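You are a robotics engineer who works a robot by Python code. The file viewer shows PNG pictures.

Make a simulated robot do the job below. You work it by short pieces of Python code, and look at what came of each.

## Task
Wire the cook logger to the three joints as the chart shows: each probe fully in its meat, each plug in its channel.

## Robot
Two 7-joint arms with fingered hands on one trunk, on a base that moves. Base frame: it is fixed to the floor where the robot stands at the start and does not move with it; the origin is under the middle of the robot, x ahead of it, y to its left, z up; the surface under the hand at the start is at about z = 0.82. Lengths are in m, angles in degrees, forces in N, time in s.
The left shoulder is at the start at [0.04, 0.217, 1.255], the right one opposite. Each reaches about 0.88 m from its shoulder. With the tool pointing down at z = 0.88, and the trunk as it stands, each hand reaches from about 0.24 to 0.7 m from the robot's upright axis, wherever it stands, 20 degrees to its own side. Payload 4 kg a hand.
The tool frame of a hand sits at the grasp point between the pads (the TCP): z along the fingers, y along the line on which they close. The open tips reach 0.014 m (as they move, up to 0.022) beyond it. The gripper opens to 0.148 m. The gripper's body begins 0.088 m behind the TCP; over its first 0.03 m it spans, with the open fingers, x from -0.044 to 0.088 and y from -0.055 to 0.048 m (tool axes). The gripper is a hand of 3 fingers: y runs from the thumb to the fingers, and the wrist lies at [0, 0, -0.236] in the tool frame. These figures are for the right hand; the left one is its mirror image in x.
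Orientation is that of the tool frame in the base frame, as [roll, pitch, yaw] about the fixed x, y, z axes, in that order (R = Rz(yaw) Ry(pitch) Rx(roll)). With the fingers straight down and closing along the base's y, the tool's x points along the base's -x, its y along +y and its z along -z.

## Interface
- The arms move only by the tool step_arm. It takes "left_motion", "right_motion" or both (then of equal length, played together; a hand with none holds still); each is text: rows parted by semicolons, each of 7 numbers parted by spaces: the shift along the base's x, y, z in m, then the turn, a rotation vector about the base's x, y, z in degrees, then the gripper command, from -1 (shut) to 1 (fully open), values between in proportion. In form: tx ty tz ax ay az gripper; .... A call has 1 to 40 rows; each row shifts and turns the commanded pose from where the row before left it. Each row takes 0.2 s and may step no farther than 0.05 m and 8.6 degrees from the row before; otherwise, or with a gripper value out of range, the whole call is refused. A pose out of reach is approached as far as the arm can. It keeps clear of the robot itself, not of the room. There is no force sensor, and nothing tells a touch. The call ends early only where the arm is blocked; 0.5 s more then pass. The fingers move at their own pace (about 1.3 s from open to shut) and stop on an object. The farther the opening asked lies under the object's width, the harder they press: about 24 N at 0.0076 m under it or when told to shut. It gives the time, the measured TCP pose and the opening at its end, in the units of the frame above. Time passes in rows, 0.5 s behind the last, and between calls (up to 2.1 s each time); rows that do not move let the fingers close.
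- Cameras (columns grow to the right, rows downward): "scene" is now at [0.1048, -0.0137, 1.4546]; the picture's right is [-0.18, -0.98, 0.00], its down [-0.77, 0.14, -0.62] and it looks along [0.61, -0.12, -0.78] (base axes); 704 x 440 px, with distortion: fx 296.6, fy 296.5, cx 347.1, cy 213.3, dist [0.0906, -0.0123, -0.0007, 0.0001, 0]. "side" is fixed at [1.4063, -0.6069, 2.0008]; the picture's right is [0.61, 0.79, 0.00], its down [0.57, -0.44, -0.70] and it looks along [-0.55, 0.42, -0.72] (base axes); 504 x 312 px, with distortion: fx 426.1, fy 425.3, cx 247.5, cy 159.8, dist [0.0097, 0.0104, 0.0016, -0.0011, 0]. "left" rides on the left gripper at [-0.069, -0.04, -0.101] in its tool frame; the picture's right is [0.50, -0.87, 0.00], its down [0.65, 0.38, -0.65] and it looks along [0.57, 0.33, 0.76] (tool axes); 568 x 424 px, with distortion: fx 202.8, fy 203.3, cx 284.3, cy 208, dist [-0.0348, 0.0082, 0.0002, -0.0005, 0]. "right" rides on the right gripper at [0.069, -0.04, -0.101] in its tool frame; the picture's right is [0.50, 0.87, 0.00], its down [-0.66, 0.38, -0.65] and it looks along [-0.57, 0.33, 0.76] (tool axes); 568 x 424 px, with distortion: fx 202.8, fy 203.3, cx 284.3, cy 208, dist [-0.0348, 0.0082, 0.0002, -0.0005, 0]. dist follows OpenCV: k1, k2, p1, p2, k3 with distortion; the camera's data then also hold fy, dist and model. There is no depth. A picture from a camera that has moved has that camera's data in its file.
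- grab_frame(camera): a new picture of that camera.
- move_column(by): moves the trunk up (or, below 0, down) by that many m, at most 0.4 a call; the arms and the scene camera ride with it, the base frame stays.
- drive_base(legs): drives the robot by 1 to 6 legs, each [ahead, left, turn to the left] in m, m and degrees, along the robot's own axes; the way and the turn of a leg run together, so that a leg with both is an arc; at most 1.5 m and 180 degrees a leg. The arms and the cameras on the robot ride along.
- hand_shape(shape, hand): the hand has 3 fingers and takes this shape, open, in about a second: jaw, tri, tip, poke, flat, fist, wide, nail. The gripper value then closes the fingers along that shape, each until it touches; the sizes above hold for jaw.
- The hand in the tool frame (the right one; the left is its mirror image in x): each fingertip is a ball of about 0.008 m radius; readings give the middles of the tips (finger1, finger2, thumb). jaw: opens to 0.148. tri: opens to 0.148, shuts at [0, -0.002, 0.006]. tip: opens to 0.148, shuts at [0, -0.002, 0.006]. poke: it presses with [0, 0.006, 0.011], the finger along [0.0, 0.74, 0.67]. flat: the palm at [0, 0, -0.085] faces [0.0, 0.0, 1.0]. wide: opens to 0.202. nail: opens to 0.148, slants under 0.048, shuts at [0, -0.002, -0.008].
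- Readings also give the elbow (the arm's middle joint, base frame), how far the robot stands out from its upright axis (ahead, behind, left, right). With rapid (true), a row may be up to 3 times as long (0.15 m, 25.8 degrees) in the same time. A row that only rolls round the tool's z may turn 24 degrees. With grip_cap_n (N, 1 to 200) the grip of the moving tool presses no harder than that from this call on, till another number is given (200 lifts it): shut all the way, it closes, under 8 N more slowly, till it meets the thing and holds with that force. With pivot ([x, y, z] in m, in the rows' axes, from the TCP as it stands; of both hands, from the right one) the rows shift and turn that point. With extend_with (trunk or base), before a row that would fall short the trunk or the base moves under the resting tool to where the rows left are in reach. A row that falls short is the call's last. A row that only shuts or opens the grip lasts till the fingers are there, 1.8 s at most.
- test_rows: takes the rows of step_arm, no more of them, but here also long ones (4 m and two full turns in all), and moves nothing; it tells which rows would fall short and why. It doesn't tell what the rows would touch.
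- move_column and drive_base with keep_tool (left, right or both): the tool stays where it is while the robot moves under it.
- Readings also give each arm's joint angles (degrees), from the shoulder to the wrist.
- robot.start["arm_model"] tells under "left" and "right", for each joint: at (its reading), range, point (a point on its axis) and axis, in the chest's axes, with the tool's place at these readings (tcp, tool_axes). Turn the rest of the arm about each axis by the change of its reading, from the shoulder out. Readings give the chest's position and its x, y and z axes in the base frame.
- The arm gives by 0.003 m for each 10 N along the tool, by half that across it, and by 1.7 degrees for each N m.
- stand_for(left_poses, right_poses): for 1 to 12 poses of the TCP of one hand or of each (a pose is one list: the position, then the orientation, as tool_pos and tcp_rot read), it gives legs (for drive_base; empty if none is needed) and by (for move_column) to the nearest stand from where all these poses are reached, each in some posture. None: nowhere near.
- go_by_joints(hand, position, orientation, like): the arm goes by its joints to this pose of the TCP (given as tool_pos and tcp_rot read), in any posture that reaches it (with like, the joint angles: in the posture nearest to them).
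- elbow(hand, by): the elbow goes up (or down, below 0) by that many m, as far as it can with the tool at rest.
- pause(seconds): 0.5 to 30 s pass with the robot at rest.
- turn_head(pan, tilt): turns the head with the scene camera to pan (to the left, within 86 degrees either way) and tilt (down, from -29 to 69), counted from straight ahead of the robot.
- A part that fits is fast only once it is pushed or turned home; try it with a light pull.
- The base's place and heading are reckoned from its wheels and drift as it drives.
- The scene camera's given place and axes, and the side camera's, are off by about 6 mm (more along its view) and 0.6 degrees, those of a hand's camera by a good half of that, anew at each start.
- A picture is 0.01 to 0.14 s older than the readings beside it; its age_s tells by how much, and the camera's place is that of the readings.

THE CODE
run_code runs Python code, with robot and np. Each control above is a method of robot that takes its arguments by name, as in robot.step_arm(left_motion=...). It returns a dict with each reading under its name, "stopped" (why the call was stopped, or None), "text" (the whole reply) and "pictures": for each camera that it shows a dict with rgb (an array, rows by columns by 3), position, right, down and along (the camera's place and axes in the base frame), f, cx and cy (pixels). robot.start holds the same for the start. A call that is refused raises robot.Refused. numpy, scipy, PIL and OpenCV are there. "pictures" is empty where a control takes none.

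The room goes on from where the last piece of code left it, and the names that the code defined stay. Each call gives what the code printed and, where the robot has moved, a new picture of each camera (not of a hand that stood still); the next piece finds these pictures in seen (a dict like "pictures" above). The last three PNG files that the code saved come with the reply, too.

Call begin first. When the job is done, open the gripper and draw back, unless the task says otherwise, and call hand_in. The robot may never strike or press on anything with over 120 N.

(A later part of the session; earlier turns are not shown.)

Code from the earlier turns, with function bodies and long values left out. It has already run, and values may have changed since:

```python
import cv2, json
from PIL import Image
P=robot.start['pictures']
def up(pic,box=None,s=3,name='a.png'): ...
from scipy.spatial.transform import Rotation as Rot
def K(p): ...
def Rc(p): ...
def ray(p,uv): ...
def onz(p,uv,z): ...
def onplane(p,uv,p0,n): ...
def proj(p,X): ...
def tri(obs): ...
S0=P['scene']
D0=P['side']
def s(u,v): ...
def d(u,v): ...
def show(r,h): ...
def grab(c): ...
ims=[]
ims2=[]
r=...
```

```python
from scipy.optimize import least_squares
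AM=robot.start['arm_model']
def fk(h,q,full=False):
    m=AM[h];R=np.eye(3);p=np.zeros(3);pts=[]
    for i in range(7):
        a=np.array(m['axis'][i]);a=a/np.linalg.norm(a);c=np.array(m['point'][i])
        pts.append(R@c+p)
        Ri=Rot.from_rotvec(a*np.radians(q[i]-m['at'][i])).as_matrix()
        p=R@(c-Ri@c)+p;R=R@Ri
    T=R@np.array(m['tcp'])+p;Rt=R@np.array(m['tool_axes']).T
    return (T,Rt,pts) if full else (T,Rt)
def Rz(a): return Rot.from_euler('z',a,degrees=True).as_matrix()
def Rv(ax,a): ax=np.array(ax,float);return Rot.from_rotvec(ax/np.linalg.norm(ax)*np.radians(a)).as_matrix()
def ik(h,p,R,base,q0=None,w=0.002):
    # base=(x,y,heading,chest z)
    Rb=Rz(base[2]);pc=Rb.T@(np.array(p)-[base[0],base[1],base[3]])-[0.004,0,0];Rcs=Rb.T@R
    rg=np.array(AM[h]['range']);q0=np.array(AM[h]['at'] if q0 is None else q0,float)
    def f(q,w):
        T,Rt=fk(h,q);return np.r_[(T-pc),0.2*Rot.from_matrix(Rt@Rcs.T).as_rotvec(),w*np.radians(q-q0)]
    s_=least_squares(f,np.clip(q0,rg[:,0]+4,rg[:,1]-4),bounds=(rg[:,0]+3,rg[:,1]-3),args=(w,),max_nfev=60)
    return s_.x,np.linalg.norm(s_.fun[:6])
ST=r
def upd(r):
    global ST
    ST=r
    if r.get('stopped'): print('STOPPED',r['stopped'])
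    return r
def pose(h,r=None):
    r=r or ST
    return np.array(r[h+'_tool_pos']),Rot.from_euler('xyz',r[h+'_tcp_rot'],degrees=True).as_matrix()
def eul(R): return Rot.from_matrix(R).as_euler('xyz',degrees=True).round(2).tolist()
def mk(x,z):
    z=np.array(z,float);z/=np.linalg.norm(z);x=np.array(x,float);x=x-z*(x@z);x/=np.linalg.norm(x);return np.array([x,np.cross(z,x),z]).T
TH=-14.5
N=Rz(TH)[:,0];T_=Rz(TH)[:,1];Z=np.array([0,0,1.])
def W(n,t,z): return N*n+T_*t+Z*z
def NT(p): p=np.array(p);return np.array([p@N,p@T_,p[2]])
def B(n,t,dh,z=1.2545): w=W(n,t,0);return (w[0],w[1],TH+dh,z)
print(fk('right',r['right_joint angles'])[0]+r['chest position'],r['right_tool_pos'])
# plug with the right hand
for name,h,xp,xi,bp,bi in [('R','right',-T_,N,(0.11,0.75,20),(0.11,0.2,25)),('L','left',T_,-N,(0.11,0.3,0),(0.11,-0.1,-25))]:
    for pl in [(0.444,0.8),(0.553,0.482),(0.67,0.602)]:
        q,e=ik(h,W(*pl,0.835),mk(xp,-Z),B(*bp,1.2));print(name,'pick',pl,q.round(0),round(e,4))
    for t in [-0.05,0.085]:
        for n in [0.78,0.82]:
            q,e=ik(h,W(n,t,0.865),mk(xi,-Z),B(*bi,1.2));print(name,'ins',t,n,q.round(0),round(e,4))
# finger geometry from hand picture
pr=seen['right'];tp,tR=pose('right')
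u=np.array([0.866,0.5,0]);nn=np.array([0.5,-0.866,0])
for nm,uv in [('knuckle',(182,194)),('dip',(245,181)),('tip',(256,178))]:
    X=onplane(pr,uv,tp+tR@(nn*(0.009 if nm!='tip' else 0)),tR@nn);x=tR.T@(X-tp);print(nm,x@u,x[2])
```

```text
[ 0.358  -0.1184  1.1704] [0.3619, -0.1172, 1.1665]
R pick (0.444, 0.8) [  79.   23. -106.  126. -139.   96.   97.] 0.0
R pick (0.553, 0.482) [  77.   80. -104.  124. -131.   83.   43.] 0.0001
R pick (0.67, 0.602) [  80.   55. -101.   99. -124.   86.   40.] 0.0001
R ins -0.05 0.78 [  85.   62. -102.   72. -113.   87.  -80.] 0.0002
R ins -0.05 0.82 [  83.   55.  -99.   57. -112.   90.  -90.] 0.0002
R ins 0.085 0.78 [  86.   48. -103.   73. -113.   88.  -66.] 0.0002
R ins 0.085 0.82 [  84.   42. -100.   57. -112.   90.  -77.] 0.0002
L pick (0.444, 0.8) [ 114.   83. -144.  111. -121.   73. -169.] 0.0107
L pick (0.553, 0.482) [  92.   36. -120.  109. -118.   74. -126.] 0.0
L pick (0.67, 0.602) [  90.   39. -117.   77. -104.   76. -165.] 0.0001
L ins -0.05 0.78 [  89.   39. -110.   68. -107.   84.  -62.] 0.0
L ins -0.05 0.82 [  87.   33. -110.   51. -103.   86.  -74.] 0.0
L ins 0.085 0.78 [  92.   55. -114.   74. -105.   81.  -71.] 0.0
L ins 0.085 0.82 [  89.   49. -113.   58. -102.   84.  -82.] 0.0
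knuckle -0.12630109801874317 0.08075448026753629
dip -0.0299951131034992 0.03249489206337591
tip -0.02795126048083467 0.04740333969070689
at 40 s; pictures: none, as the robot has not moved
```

```python
for nm,uv in [('knuckle',(182,194)),('dip',(245,181))]:
    X=onplane(pr,uv,tp+tR@np.array([0.009,0,0]),tR[:,0]);print(nm,tR.T@(X-tp))
G={'left':1.0,'right':-1.0}
def rows_to(h,p,R=None,g=None,v=0.04,w=7.5,frm=None):
    p0,R0=frm if frm is not None else pose(h)
    if R is None:R=R0
    if g is None:g=G[h]
    dp=np.array(p)-p0;rv=Rot.from_matrix(R@R0.T).as_rotvec(degrees=True)
    n=max(1,int(np.ceil(max(np.linalg.norm(dp)/v,np.linalg.norm(rv)/w))))
    return [np.r_[dp/n,rv/n,g] for _ in range(n)]
def txt(rows): return '; '.join(' '.join(f'{x:.5f}' for x in r) for r in rows)
def play(h,rows,**kw):
    for i in range(0,len(rows),40):
        r=upd(robot.step_arm(**{h+'_motion':txt(rows[i:i+40])},**kw));G[h]=float(rows[i:i+40][-1][6])
        if r.get('stopped'):break
    return r
def err(h,p,R):
    p0,R0=pose(h);return np.array(p)-p0,Rot.from_matrix(R@R0.T).as_rotvec(degrees=True)
def go(h,p,R=None,g=None,v=0.04,w=7.5,fix=0,quiet=False,**kw):
    if R is None:R=pose(h)[1]
    r=play(h,rows_to(h,p,R,g,v,w),**kw)
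    for i in range(fix):
        e,a=err(h,p,R)
        if r.get('stopped') or (np.linalg.norm(e)<0.0004 and np.linalg.norm(a)<0.25):break
        r=play(h,rows_to(h,p,R,g,v,w))
    e,a=err(h,p,R)
    if not quiet:print(h,'at NT',NT(pose(h)[0]),'err mm',(NT(e)*1000).round(1),'deg',a.round(1),'w',r[h+'_width'],'q',r[h+'_joint angles'])
    return r
def grip(h,g,**kw):
    r=play(h,[np.r_[0,0,0,0,0,0,g]],**kw);show(r,h);return r
def test(h,p,R=None):
    t=robot.test_rows(**{h+'_motion':txt(rows_to(h,p,R))})['text'];print(t);return t
def drive_to(n,t,dh,**kw):
    x,y,hd=ST['robot x, y, heading'];w=W(n,t,0)-[x,y,0];l=Rz(-hd)@w
    r=upd(robot.drive_base(legs=[[float(l[0]),float(l[1]),0.0]]+([[0,0,float(TH+dh-hd)]] if abs(TH+dh-hd)>1 else []),**kw))
    x,y,hd=r['robot x, y, heading'];print('base NT',NT([x,y,0])[:2],'dh',hd-TH);return r
r=upd(robot.hand_shape(shape='jaw',hand='right'));G['right']=1.0
r=drive_to(0.10,0.22,25)
print(r['text'])
```

```text
knuckle [ 0.009  -0.0503 -0.0377]
dip [ 0.009  -0.0285 -0.0123]
base NT [0.1028 0.2315] dh 25.0
clock: 44.2
left_tool_pos: [0.6192, 0.612, 1.1745]
left_tcp_rot: [180.0, -0.1, -169.7]
left_width: 0.1477
left_shape: jaw
left_fingertips: [[-0.0706, 0.041, 0.0064], [0.0717, 0.041, 0.0061], [-0.0004, -0.0822, 0.0053]]
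left_joint angles: [122.4, 44.8, -115.2, 82.3, -104.3, 112.0, -93.8]
left_elbow: [0.347, 0.693, 1.3947]
right_tool_pos: [0.5301, 0.1407, 1.1655]
right_tcp_rot: [-179.9, -0.1, -169.8]
right_width: 0.147
right_shape: jaw
right_fingertips: [[0.0703, 0.0409, 0.0065], [-0.0707, 0.0417, 0.0055], [0.0004, -0.0815, 0.0061]]
right_joint angles: [102.5, 32.5, -73.9, 123.8, -114.2, 128.4, 139.3]
right_elbow: [0.5713, -0.1269, 1.3327]
trunk travel left (down, up): [-0.425, 0.081]
robot x, y, heading: [0.1575, 0.1984, 10.5]
stands out: [0.63, 0.276, 0.533, 0.457]
chest position: [0.157, 0.1938, 1.2538]
chest axes: [[0.9838, 0.1791, -0.0043], [-0.1791, 0.9838, -0.0003], [0.0042, 0.001, 1.0]]
head pan, tilt: [-10.1, 50.0]
at 44 s; pictures: scene, right, left, side
```

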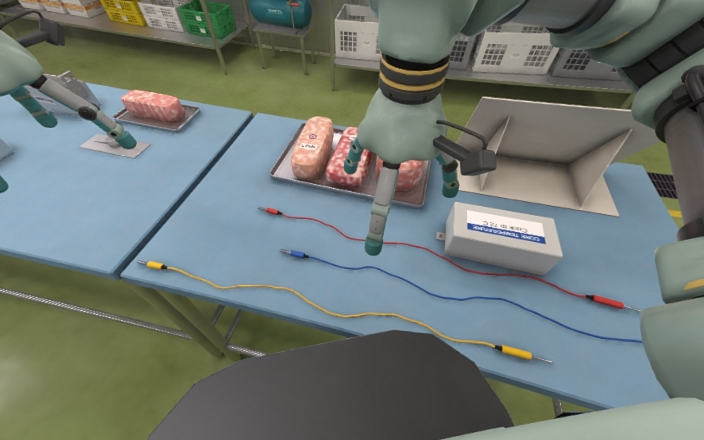

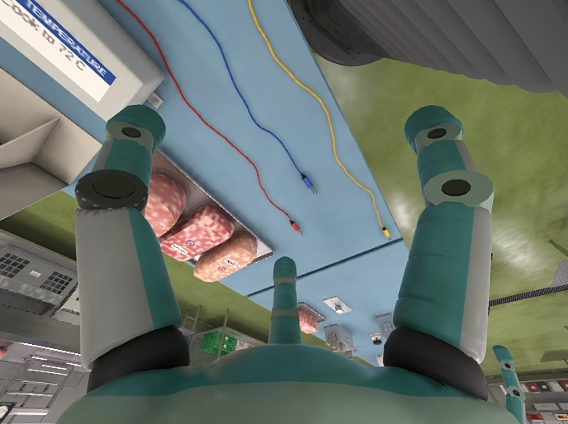

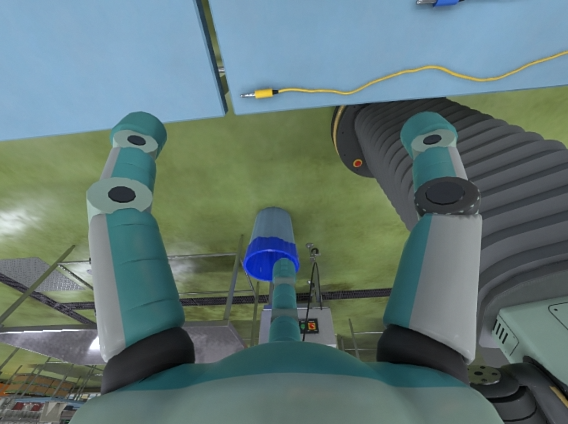

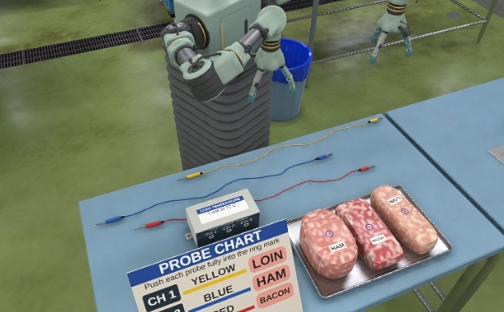

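```python
S1=seen['scene']
up(S1,(420,80,680,300),5,'a.png')
for nm,uv in [('base NL',(459,188)),('base NR',(617,214)),('gusset L foot',(481,191)),('gusset R foot',(581,207)),('log NL top',(446,229))]:
    print(nm,NT(onz(S1,uv,0.897 if 'top' in nm else 0.823)))
Ri=mk(N,-Z)
p=W(0.66,0.05,1.16)
t=test('right',W(0.6,0.15,1.16),mk(-T_,-Z))
go('right',W(0.6,0.15,1.16),mk(-T_,-Z))
go('right',p,Ri)
print(ST['right_elbow'])
```

```text
base NL [0.8892 0.0956 0.823 ]
base NR [ 0.8886 -0.2936  0.823 ]
gusset L foot [0.892  0.0349 0.823 ]
gusset R foot [ 0.8932 -0.2148  0.823 ]
log NL top [0.6641 0.1397 0.897 ]
every row is in reach
right fingertips at the last pose, as now bent (base frame): [[0.561, -0.061, 1.155], [0.596, 0.075, 1.155], [0.698, -0.024, 1.154]]
right at NT [0.6003 0.1513 1.1606] err mm [-0.3 -1.3 -0.6] deg [-0.2 -0.1 -0.2] w 0.147 q [113.4, 54.9, -93.5, 113.5, -113.6, 122.3, 42.1]
right at NT [0.6576 0.0506 1.1596] err mm [ 2.4 -0.6  0.4] deg [-0.3 -0.1  0.1] w 0.147 q [125.5, 65.2, -110.9, 103.8, -114.6, 120.7, -69.3]
[0.4375, -0.3007, 1.3517]
at 50 s; pictures: scene, right, side, a.png
```

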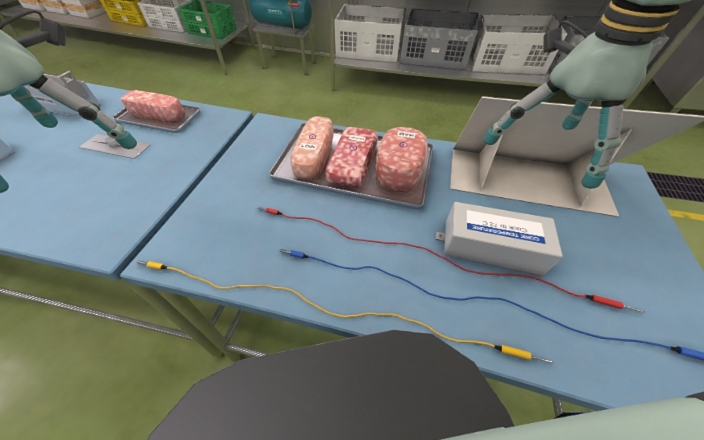

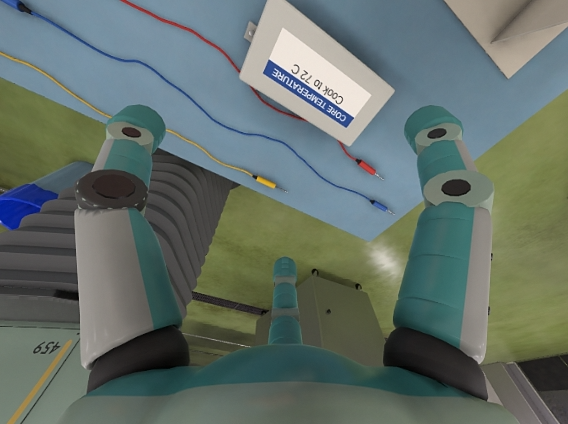

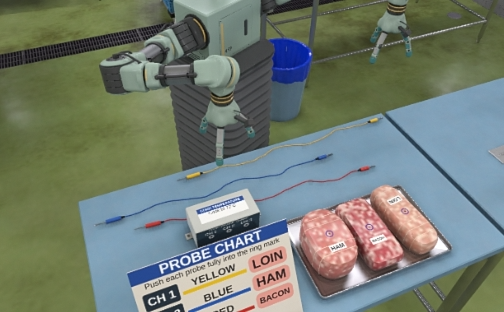

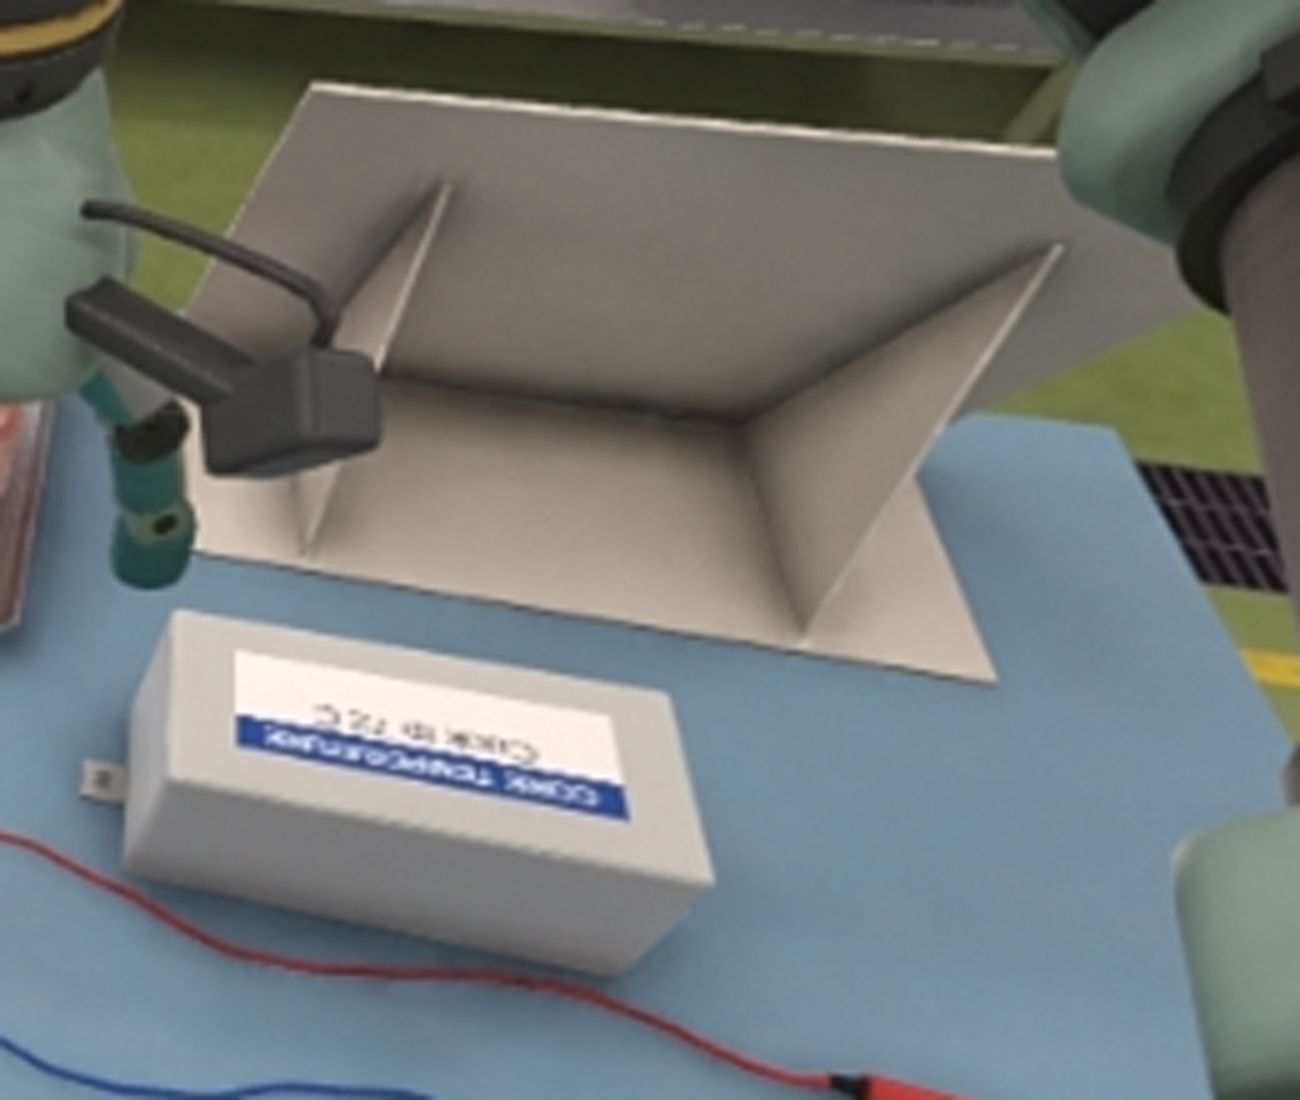

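```python
def snap(h):
    r=robot.grab_frame(camera=h);p=dict(r['pictures'][h])
    if h+'_tool_pos' in r: upd(r)
    if h in('left','right'): p['tp'],p['tR']=pose(h)
    return p
x=robot.grab_frame(camera='right');print(x.keys())
LC=W(0.71,0.02,0.897)
CR=[snap('right')]
views=[(0,(0,0),(-0.05,0.03,0.13)),(0,(20,0),(0.0,0.0,0.12)),(-30,(0,-15),(-0.04,0.02,0.11)),(-60,(0,0),(0.01,0.0,0.10)),(-60,(-20,10),(-0.05,0.03,0.14)),(-100,(0,20),(-0.03,0.02,0.12)),(-130,(10,0),(-0.06,0.035,0.11)),(-160,(0,25),(-0.04,0.02,0.12)),(-90,(0,0),(-0.07,0.04,0.12)),(30,(0,0),(-0.03,0.02,0.11))]
plan=[]
for yaw,(a,b),tt in views:
    R=Rv(N,a)@Rv(T_,-b)@Rz(yaw)@Ri;p=LC-R@np.array(tt)
    q,e=ik('right',p,R,(0.157,0.194,10.5,1.254),ST['right_joint angles']);print(NT(p),'cam',NT(p+R@[0.069,-0.04,-0.101]),q.round(0),round(e,4));plan.append((p,R))
```

```text
dict_keys(['stopped', 'text', 'taken', 'pictures'])
[0.76  0.05  1.027] cam [0.829 0.09  1.128] [ 103.   58. -110.   81. -112.   99.  -74.] 0.0
[ 0.71   -0.021   1.0098] cam [ 0.779  -0.018   1.1184] [ 105.   79. -113.   89.  -94.   84.  -84.] 0.0
[0.7816 0.0173 0.9917] cam [0.8848 0.0175 1.0686] [  94.   47. -111.   47. -107.  114.  -74.] 0.0001
[0.705  0.0287 0.997 ] cam [ 0.7741 -0.0111  1.098 ] [  99.   67. -107.   97. -117.   98.   -5.] 0.0
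[0.7359 0.0436 1.0446] cam [0.7864 0.0444 1.1629] [ 103.   55. -109.   98. -140.  118.   -5.] 0.0
[ 0.6826 -0.013   1.0147] cam [ 0.6738 -0.0879  1.119 ] [ 105.   82. -111.  121. -136.   90.   50.] 0.0001
[ 0.6982 -0.0665  0.9934] cam [ 0.6845 -0.1614  1.0793] [ 105.   81. -113.   92. -106.   91.   47.] 0.0001
[ 0.6314 -0.0125  0.9928] cam [ 0.5424 -0.0737  1.0627] [ 107.   88. -119.  135. -149.   89.  122.] 0.0001
[ 0.75  -0.05   1.017] cam [ 0.79  -0.119  1.118] [ 102.   69. -108.   82. -117.  102.    5.] 0.0
[0.726  0.0523 1.007 ] cam [0.7657 0.1215 1.108 ] [ 104.   61. -113.   91. -112.   95.  -95.] 0.0
at 50 s; pictures: none, as the robot has not moved
```

```python
R=Rz(-30)@Ri;plan[2]=(LC-R@np.array((-0.04,0.02,0.10)),R)
order=[0,9,1,2,3,4,8,5,6,7]
for i in order:
    r=go('right',*plan[i])
    if r.get('stopped'):break
    CR.append(snap('right'))
def sheet(ps,name,cols=3,s=0.8):
    ims=[cv2.resize(p['rgb'] if isinstance(p,dict) else p,None,fx=s,fy=s,interpolation=cv2.INTER_AREA if s<1 else cv2.INTER_CUBIC) for p in ps]
    while len(ims)%cols: ims.append(np.zeros_like(ims[0]))
    Image.fromarray(np.vstack([np.hstack(ims[i:i+cols]) for i in range(0,len(ims),cols)])).save(name)
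sheet(CR,'a.png',3,0.85)
for p in CR: print(p['tR'].T@(p['position']-p['tp']), Rot.from_matrix(p['tR'].T@Rc(p)).as_rotvec(degrees=True))
```

```text
right at NT [0.7607 0.048  1.0267] err mm [-0.7  2.   0.3] deg [0.2 0.4 0.1] w 0.147 q [103.6, 58.2, -109.9, 81.9, -112.6, 99.1, -73.4]
right at NT [0.7276 0.0529 1.0073] err mm [-1.7 -0.5 -0.3] deg [0.3 0.1 0.2] w 0.147 q [105.7, 60.7, -114.7, 91.5, -111.3, 94.4, -95.0]
right at NT [ 0.7084 -0.0232  1.0103] err mm [ 1.6  2.1 -0.5] deg [-0.2 -0.  -0.3] w 0.147 q [100.9, 79.5, -106.6, 89.9, -96.0, 86.8, -84.2]
right at NT [0.7545 0.022  0.9982] err mm [ 0.1 -4.7 -1.2] deg [ 0.1  0.2 -0. ] w 0.147 q [101.0, 61.9, -110.2, 83.6, -112.9, 95.7, -43.7]
right at NT [0.7046 0.028  0.9953] err mm [0.4 0.6 1.7] deg [ 0.1 -0.1 -0.1] w 0.147 q [100.9, 66.7, -108.7, 97.2, -116.6, 97.1, -5.2]
right at NT [0.7372 0.0431 1.0443] err mm [-1.3  0.4  0.3] deg [-0.1  0.   0.1] w 0.147 q [110.0, 54.1, -117.6, 98.3, -133.6, 111.4, -1.0]
right at NT [ 0.7502 -0.0495  1.0174] err mm [-0.2 -0.5 -0.4] deg [-0.3  0.1 -0.1] w 0.147 q [101.7, 69.7, -106.3, 82.2, -117.1, 102.5, 4.6]
right at NT [ 0.6844 -0.0125  1.0154] err mm [-1.9 -0.5 -0.7] deg [ 0.4 -0.   0.5] w 0.147 q [98.7, 82.1, -102.5, 121.0, -137.5, 93.1, 48.8]
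right at NT [ 0.6959 -0.0663  0.9937] err mm [ 2.4 -0.2 -0.3] deg [-0.6  0.3  0. ] w 0.147 q [94.2, 82.3, -99.6, 93.0, -109.1, 93.6, 45.9]
right at NT [ 0.6311 -0.0139  0.9914] err mm [0.3 1.5 1.4] deg [ 0.1 -0.4 -0. ] w 0.147 q [88.8, 87.9, -99.4, 135.1, -148.9, 90.8, 120.2]
[ 0.0683 -0.0386 -0.0992] [-37.0392 -21.2432  57.5108]
[ 0.0691 -0.0408 -0.0994] [-37.0308 -21.4727  57.3935]
[ 0.0693 -0.0405 -0.0993] [-36.9574 -21.3836  57.2416]
[ 0.0685 -0.0413 -0.1008] [-36.9009 -21.4031  57.3845]
[ 0.0679 -0.039  -0.0992] [-37.0388 -21.3332  57.3739]
[ 0.0689 -0.0413 -0.1009] [-37.0435 -21.2008  57.5837]
[ 0.0689 -0.0387 -0.1002] [-36.9532 -21.2408  57.2434]
[ 0.0687 -0.0395 -0.1012] [-36.9782 -21.1827  57.375 ]
[ 0.0686 -0.0403 -0.1006] [-37.0896 -21.3051  57.388 ]
[ 0.0696 -0.0398 -0.1013] [-36.9869 -21.1891  57.1898]
[ 0.0679 -0.039  -0.1004] [-36.9698 -21.4488  57.3495]
at 67 s; pictures: scene, right, side, a.png
```

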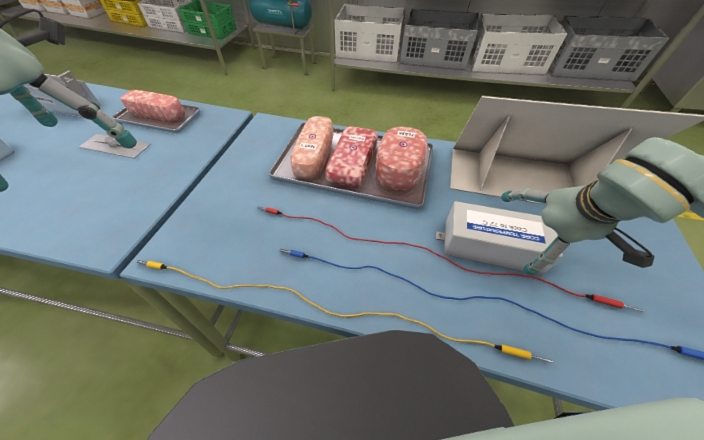

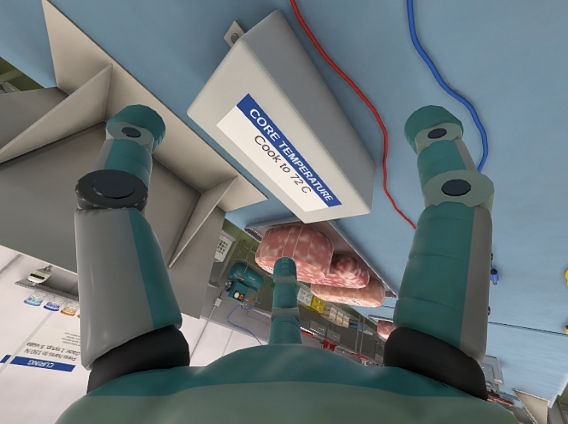

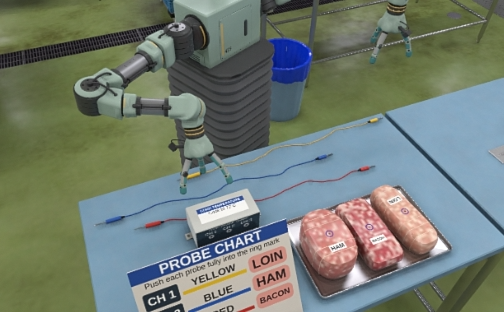

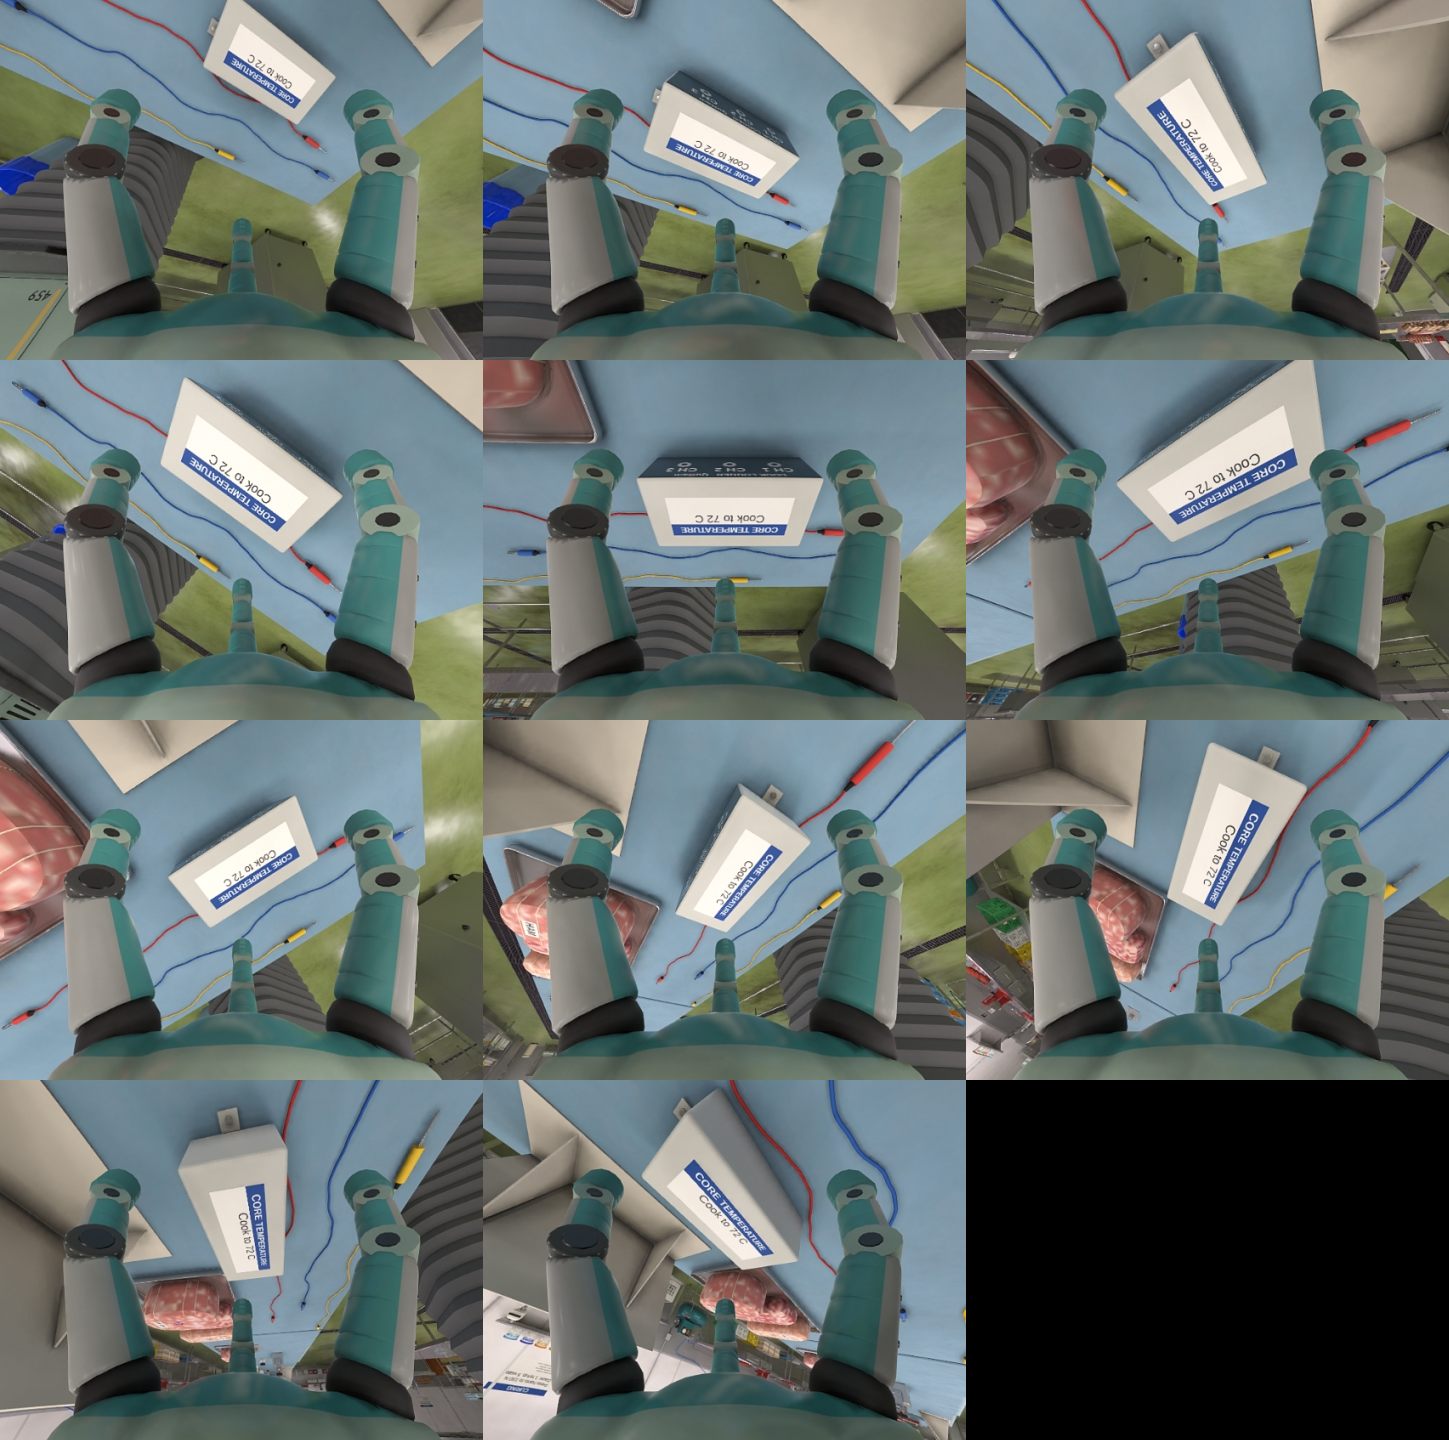

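```python
def ortho(p,c,ex,ey,w,h,res):
    # c centre; ex right, ey down
    u,v=np.meshgrid((np.arange(w)-(w-1)/2)*res,(np.arange(h)-(h-1)/2)*res)
    X=c+u.reshape(-1,1)*ex+v.reshape(-1,1)*ey
    cc=(X-p['position'])@Rc(p);x=cc[:,0]/cc[:,2];y=cc[:,1]/cc[:,2];k=p['dist'];r2=x*x+y*y;f=1+k[0]*r2+k[1]*r2*r2
    xd=x*f+2*k[2]*x*y+k[3]*(r2+2*x*x);yd=y*f+k[2]*(r2+2*y*y)+2*k[3]*x*y
    U=(p['f']*xd+p['cx']);V=(p['fy']*yd+p['cy']);U[(cc[:,2]<0.01)|(r2>4)]=-99
    return cv2.remap(np.ascontiguousarray(p['rgb']),U.reshape(h,w).astype('f4'),V.reshape(h,w).astype('f4'),cv2.INTER_CUBIC)
os_=[ortho(p,W(0.715,0.02,0.897),T_,N,520,280,0.0005) for p in CR]
sheet(os_,'a.png',3,0.9)
```

```text
at 67 s; pictures: a.png
```

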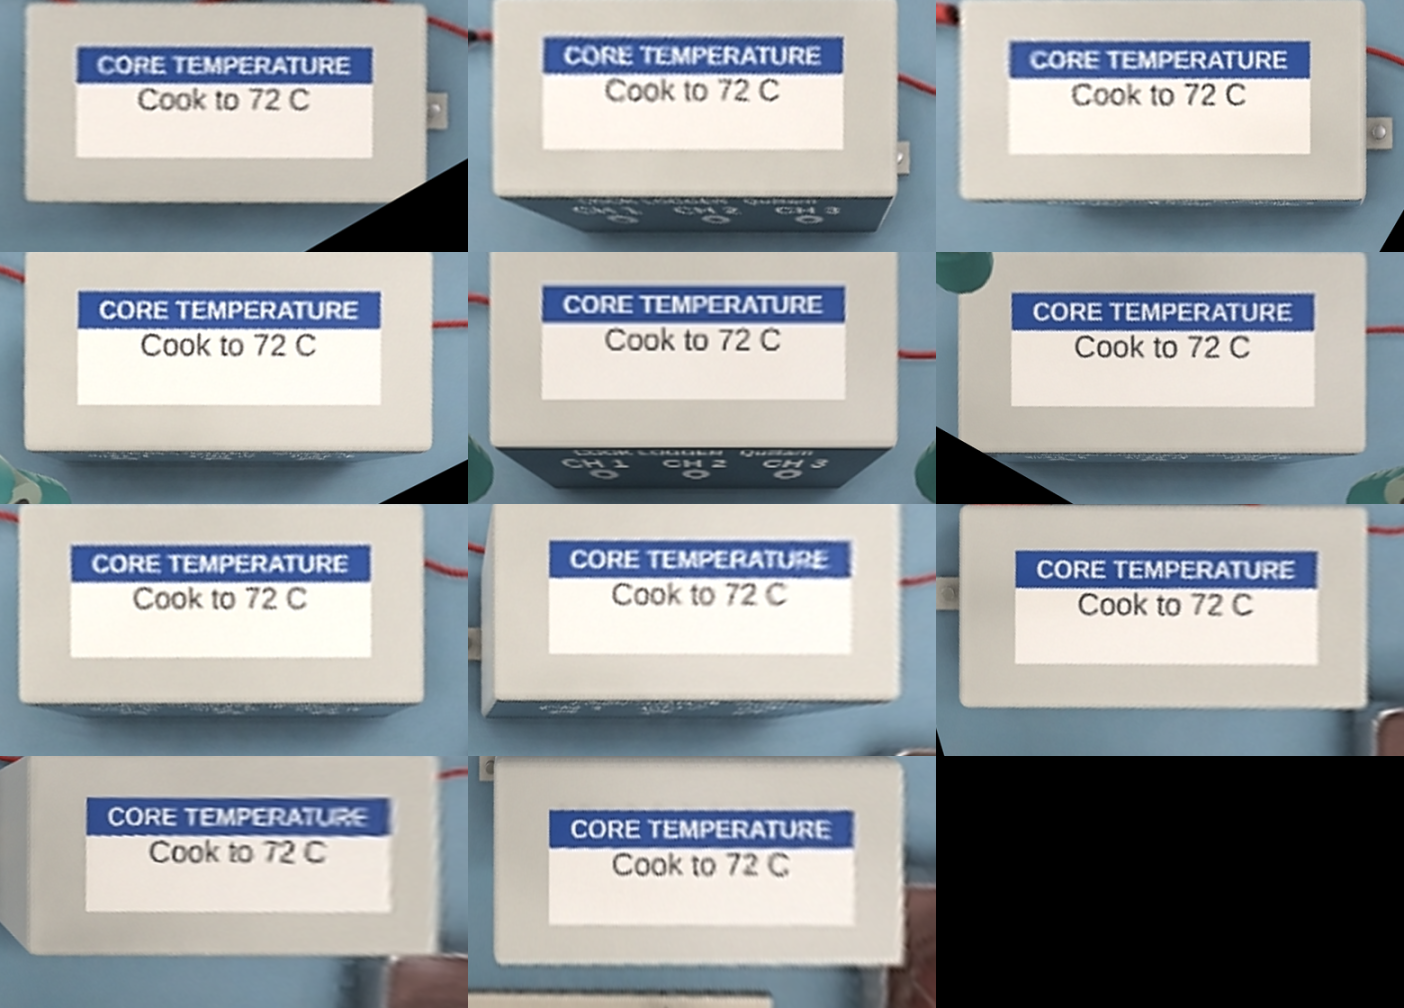

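```python
LC0=W(0.715,0.02,0.897);RES=0.0005;OW,OH=520,280
def gray(im): return cv2.cvtColor(im,cv2.COLOR_RGB2GRAY).astype('f4')
ref=gray(os_[5]);x0,y0,x1,y1=65,30,440,190
TPL=ref[y0:y1,x0:x1]
gridT=np.array([(u,v) for u in (20,130,240,352) for v in (16,80,140)],float)
def label_obs(p,c=LC0,ex=T_,ey=N):
    g=gray(ortho(p,c,ex,ey,OW+120,OH+120,RES))
    m=cv2.matchTemplate(g,TPL,cv2.TM_CCOEFF_NORMED);_,mx,_,loc=cv2.minMaxLoc(m)
    H=np.array([[1,0,loc[0]],[0,1,loc[1]],[0,0,1]],'f4')
    cc,H=cv2.findTransformECC(TPL,g,H,cv2.MOTION_HOMOGRAPHY,(3,200,1e-6),None,5)
    q=cv2.perspectiveTransform(gridT.reshape(-1,1,2),H.astype(float)).reshape(-1,2)
    X=c+((q[:,0]-(OW+119)/2)*RES)[:,None]*ex+((q[:,1]-(OH+119)/2)*RES)[:,None]*ey
    return proj(p,X),cc
OB=[]
for p in CR:
    uv,cc=label_obs(p);OB.append(uv);print(round(cc,3),end=' ')
NOM={'right':(np.array([0.069,-0.04,-0.101]),Rot.from_matrix([p['tR'].T@Rc(p) for p in CR]).mean().as_matrix())}
print(np.mean([p['tR'].T@(p['position']-p['tp']) for p in CR],0))
def toolpose(p,h):
    c0,R0=NOM[h];Ra=Rc(p)@R0.T
    R=Rot.from_matrix([Ra,p['tR']]).mean().as_matrix()
    return (p['position']-R@c0+p['tp'])/2,R
def camat(p,tp,tR,c,R):
    q=dict(p);q['position']=tp+tR@c;M=tR@R;q['right'],q['down'],q['along']=M.T;q['tp'],q['tR']=tp,tR;return q
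gl=(gridT-gridT.mean(0))*RES
def labelpts(x):  # n,t,z,yaw,sx,sy,shear,px,py
    w=1+gl[:,0]*x[7]+gl[:,1]*x[8]
    a=(gl[:,0]*(1+x[4])+gl[:,1]*x[6])/w;b=gl[:,1]*(1+x[5])/w;R=Rz(x[3])
    return W(x[0],x[1],x[2])+a[:,None]*(R@T_)+b[:,None]*(R@N)
def ba(ps,obs,h,lab0):
    tps=[toolpose(p,h) for p in ps];c0,R0=NOM[h]
    def f(x):
        c=c0+x[:3]*1e-3;R=Rot.from_rotvec(x[3:6],degrees=True).as_matrix()@R0;X=labelpts(x[6:15]);out=[x[:3]/3,x[3:6]/0.4]
        for i,p in enumerate(ps):
            dd=x[15+6*i:21+6*i];tp=tps[i][0]+dd[:3]*1e-3;tR=Rot.from_rotvec(dd[3:],degrees=True).as_matrix()@tps[i][1]
            out+= [((proj(camat(p,tp,tR,c,R),X)-obs[i])/0.2).ravel(),dd[:3]/0.5,dd[3:]/0.1]
        return np.concatenate(out)
    s_=least_squares(f,np.r_[np.zeros(6),lab0,np.zeros(6*len(ps))],x_scale='jac')
    cov=np.linalg.inv(s_.jac.T@s_.jac);print('cam',s_.x[:6],'+-',np.sqrt(np.diag(cov))[:6]);print('label',s_.x[6:15]);print('cost',s_.cost,len(s_.fun));print(s_.x[15:].reshape(-1,6).round(2))
    return s_.x
xr=ba(CR,OB,'right',[0.705,0.02,0.897,0,0,0,0,0,0])
```

```text
0.984 0.979 0.98 0.993 0.986 1.0 0.989 0.982 0.992 0.982 0.986 [ 0.0687 -0.0399 -0.1002]
cam [-2.2046  0.6564  1.4312 -0.0928  0.0023 -0.0155] +- [0.4939 0.5868 1.0785 0.0743 0.0752 0.1977]
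label [ 0.7005  0.0151  0.905   0.0849 -0.0456 -0.0449 -0.0015 -0.0058 -0.0023]
cost 18.73561452871556 336
[[-0.11 -0.16  0.24 -0.04  0.02 -0.01]
 [ 0.4  -0.41  0.12 -0.05 -0.   -0.01]
 [-0.27 -0.35  0.22 -0.02  0.06  0.02]
 [ 0.55  1.15 -0.13  0.09 -0.04 -0.03]
 [ 0.01 -0.35 -0.83 -0.01 -0.05 -0.01]
 [-0.16 -0.34  0.16 -0.01  0.01 -0.03]
 [-0.24  0.57  0.15  0.05  0.03 -0.01]
 [ 0.22  0.27 -0.21  0.   -0.   -0.04]
 [-0.67  0.31  0.03  0.02  0.05  0.04]
 [ 0.07 -0.4   0.06 -0.03  0.01  0.08]
 [ 0.21 -0.31  0.19 -0.04  0.03 -0.04]]
at 67 s; pictures: none, as the robot has not moved
```

```python
CAL={'right':(NOM['right'][0]+xr[:3]*1e-3,Rot.from_rotvec(xr[3:6],degrees=True).as_matrix()@NOM['right'][1])}
LAB=xr[6:15].copy()
def fixc(p,h):
    tp,tR=toolpose(p,h);return camat(p,tp,tR,*CAL[h])
def shot(h): return fixc(snap(h),h)
go('right',W(0.68,0.0,1.03),Rz(-80)@Ri,g=-0.5)
go('right',W(0.72,0.0,1.0),Ri)
FV=[]
for t,z,yaw in [(-0.05,0.96,0),(-0.06,0.91,0),(0.0,0.91,-30),(0.08,0.91,0),(0.10,0.93,-60)]:
    go('right',W(0.80,t,z),Rz(yaw)@Ri,v=0.025)
    FV.append(shot('right'))
sheet(FV,'a.png',3,0.9)
sheet([ortho(p,W(0.754,0.015,0.862),T_,-Z,600,250,0.0004) for p in FV],'b.png',2,1)
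```

```text
right at NT [ 0.6799 -0.0004  1.0306] err mm [ 0.1  0.4 -0.6] deg [-0.  -0.1  0. ] w 0.0371 q [107.7, 72.9, -108.9, 103.1, -118.6, 105.0, 11.0]
right at NT [ 0.7199 -0.0009  0.9988] err mm [0.1 0.9 1.2] deg [-0.1 -0.2  0.2] w 0.0371 q [105.4, 67.9, -113.6, 92.5, -113.7, 96.3, -71.3]
right at NT [ 0.8005 -0.0489  0.9597] err mm [-0.5 -1.1  0.3] deg [-0.4  0.  -0.3] w 0.0371 q [97.8, 60.2, -115.1, 63.9, -104.1, 89.4, -90.6]
right at NT [ 0.7995 -0.0591  0.9088] err mm [ 0.5 -0.9  1.2] deg [ 0.5 -0.1  0.1] w 0.0371 q [91.4, 59.0, -116.0, 60.6, -100.5, 81.7, -89.2]
right at NT [0.8004 0.0002 0.9125] err mm [-0.4 -0.2 -2.5] deg [0.1 0.  0.1] w 0.0371 q [90.9, 54.7, -113.6, 63.5, -102.7, 82.7, -52.2]
right at NT [0.7992 0.0809 0.9097] err mm [ 0.8 -0.9  0.3] deg [ 0.1 -0.1  0.2] w 0.0371 q [90.8, 47.0, -113.8, 64.1, -102.5, 82.1, -73.5]
right at NT [0.8008 0.099  0.9298] err mm [-0.8  1.   0.2] deg [-0.1  0.7 -0.2] w 0.0371 q [91.4, 46.4, -110.0, 65.8, -106.4, 85.9, -12.4]
at 81 s; pictures: scene, right, side, a.png, b.png
```

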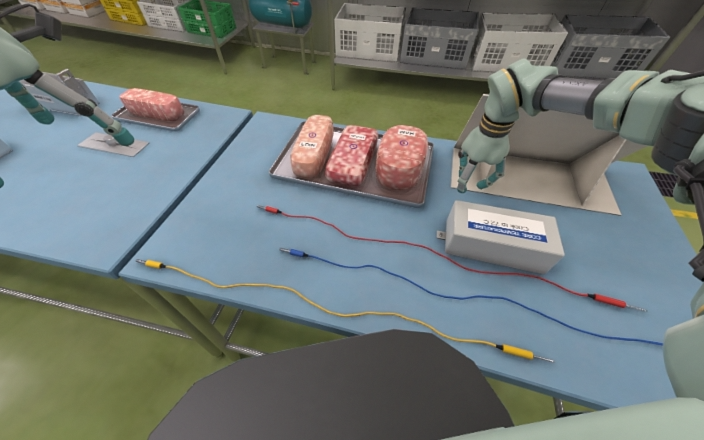

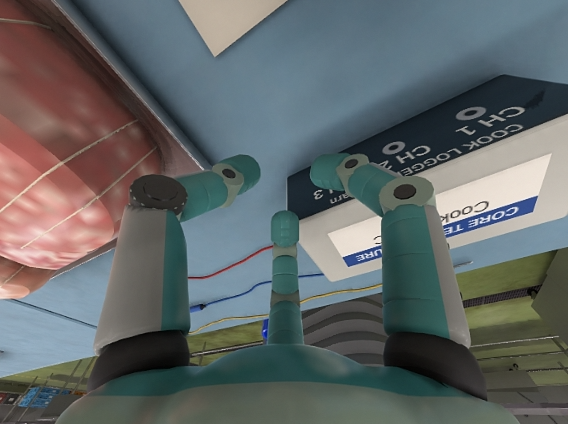

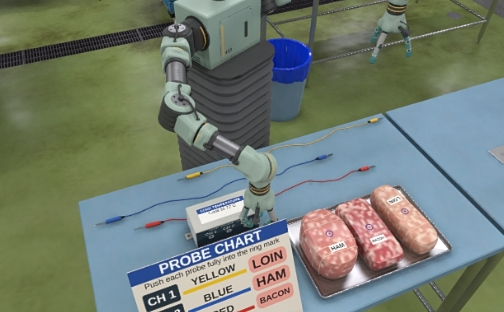

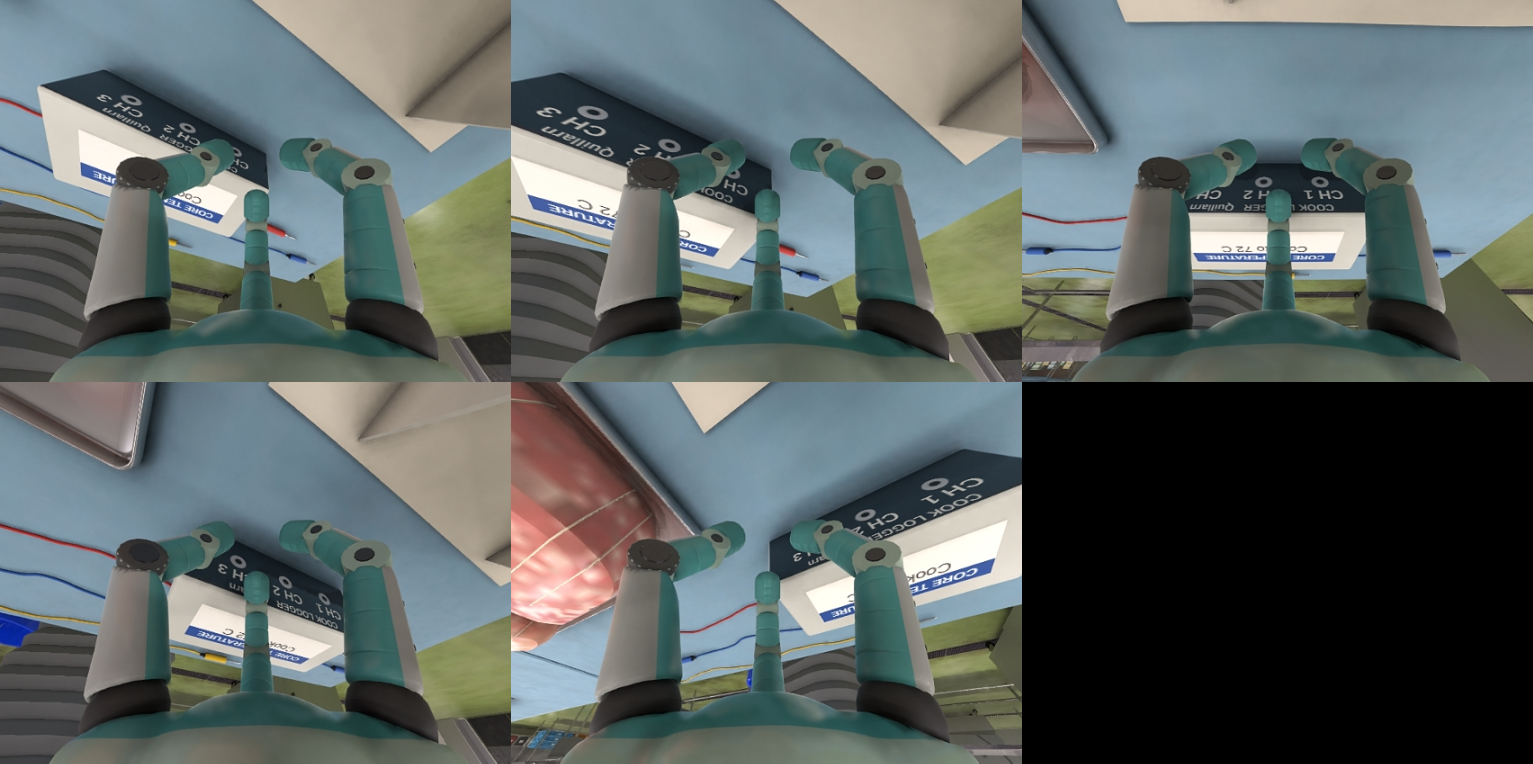

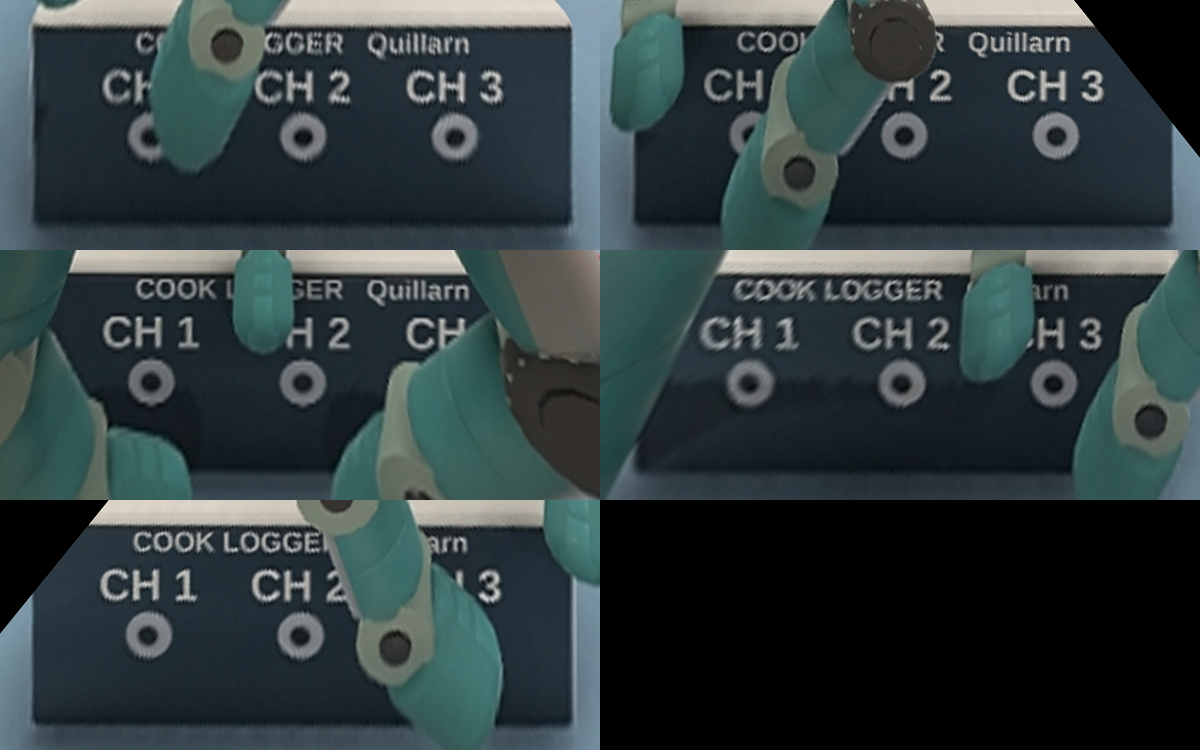

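```python
def ringfind(p,c,ex=None,ey=None,ro=0.0092,ri=0.0037,res=0.0002,srch=0.005):
    ex=T_ if ex is None else ex;ey=-Z if ey is None else ey
    n=int((ro+0.002)/res)*2+1;yy,xx=np.mgrid[:n,:n]-(n-1)/2;rr=np.hypot(xx,yy)*res
    tp=cv2.GaussianBlur(((rr<ro)&(rr>ri)).astype('f4'),(0,0),3)
    m=n+2*int(srch/res);g=gray(ortho(p,c,ex,ey,m,m,res));M=cv2.matchTemplate(g,tp,cv2.TM_CCOEFF_NORMED);_,mx,_,loc=cv2.minMaxLoc(M)
    X=c+(loc[0]-(m-n)/2)*res*ex+(loc[1]-(m-n)/2)*res*ey
    return proj(p,X),mx,X
SK={}
for ch,t in [(1,-0.045),(2,0.016),(3,0.077)]:
    ob=[]
    for p in FV+[fixc(CR[1],'right'),fixc(CR[4],'right')]:
        uv,mx,X=ringfind(p,W(0.754,t,0.858))
        if mx>0.88: ob.append((p,uv))
        print(round(mx,2),end=' ')
    X,e=tri(ob);SK[ch]=X;print(ch,NT(X),(e*1000).round(1))
go('right',W(0.78,0.10,1.0),Rz(-60)@Ri)
go('right',W(0.62,0.2,1.0),Rz(-90)@Ri)
Rp=mk(-T_,-Z)
go('right',W(0.56,0.40,0.93),Rp,g=0.3)
PV=[shot('right')]
go('right',W(0.553,0.47,0.88),Rp,g=0.0)
PV.append(shot('right'))
sheet(PV,'a.png',2,1.2)
sheet([ortho(p,W(0.553,0.48,0.829),-T_,-N,700,300,0.0002) for p in PV],'b.png',1,1.5)
```

```text
0.77 0.53 0.97 0.95 0.97 0.84 0.94 1 [ 0.755  -0.0441  0.86  ] [0.4 0.4 0.4 0.2]
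0.97 0.97 0.98 0.97 0.97 0.91 0.95 2 [0.7551 0.0162 0.8597] [0.2 0.3 0.4 0.5 0.5 0.3 0.1]
0.97 0.97 0.26 0.98 0.32 0.91 0.94 3 [0.7549 0.0765 0.859 ] [0.2 0.1 0.5 0.2 0.1]
right at NT [0.7801 0.1012 0.9988] err mm [-0.1 -1.2  1.2] deg [-0.  -0.2 -0.2] w 0.0371 q [100.6, 49.5, -111.5, 74.2, -107.9, 94.5, -11.4]
right at NT [0.6183 0.1987 1.0014] err mm [ 1.7  1.3 -1.4] deg [-0.2 -0.3  0.1] w 0.0371 q [101.6, 48.3, -107.0, 111.5, -114.3, 95.1, 57.9]
right at NT [0.5591 0.3966 0.9286] err mm [0.9 3.4 1.4] deg [ 0.3  0.1 -0. ] w 0.0948 q [88.5, 16.8, -103.4, 94.1, -120.0, 91.4, 75.5]
right at NT [0.5532 0.471  0.8804] err mm [-0.2 -1.  -0.4] deg [ 0.1 -0.3  0. ] w 0.0702 q [82.5, 4.0, -103.8, 75.0, -119.6, 88.3, 71.3]
at 87 s; pictures: scene, right, side, a.png, b.png
```

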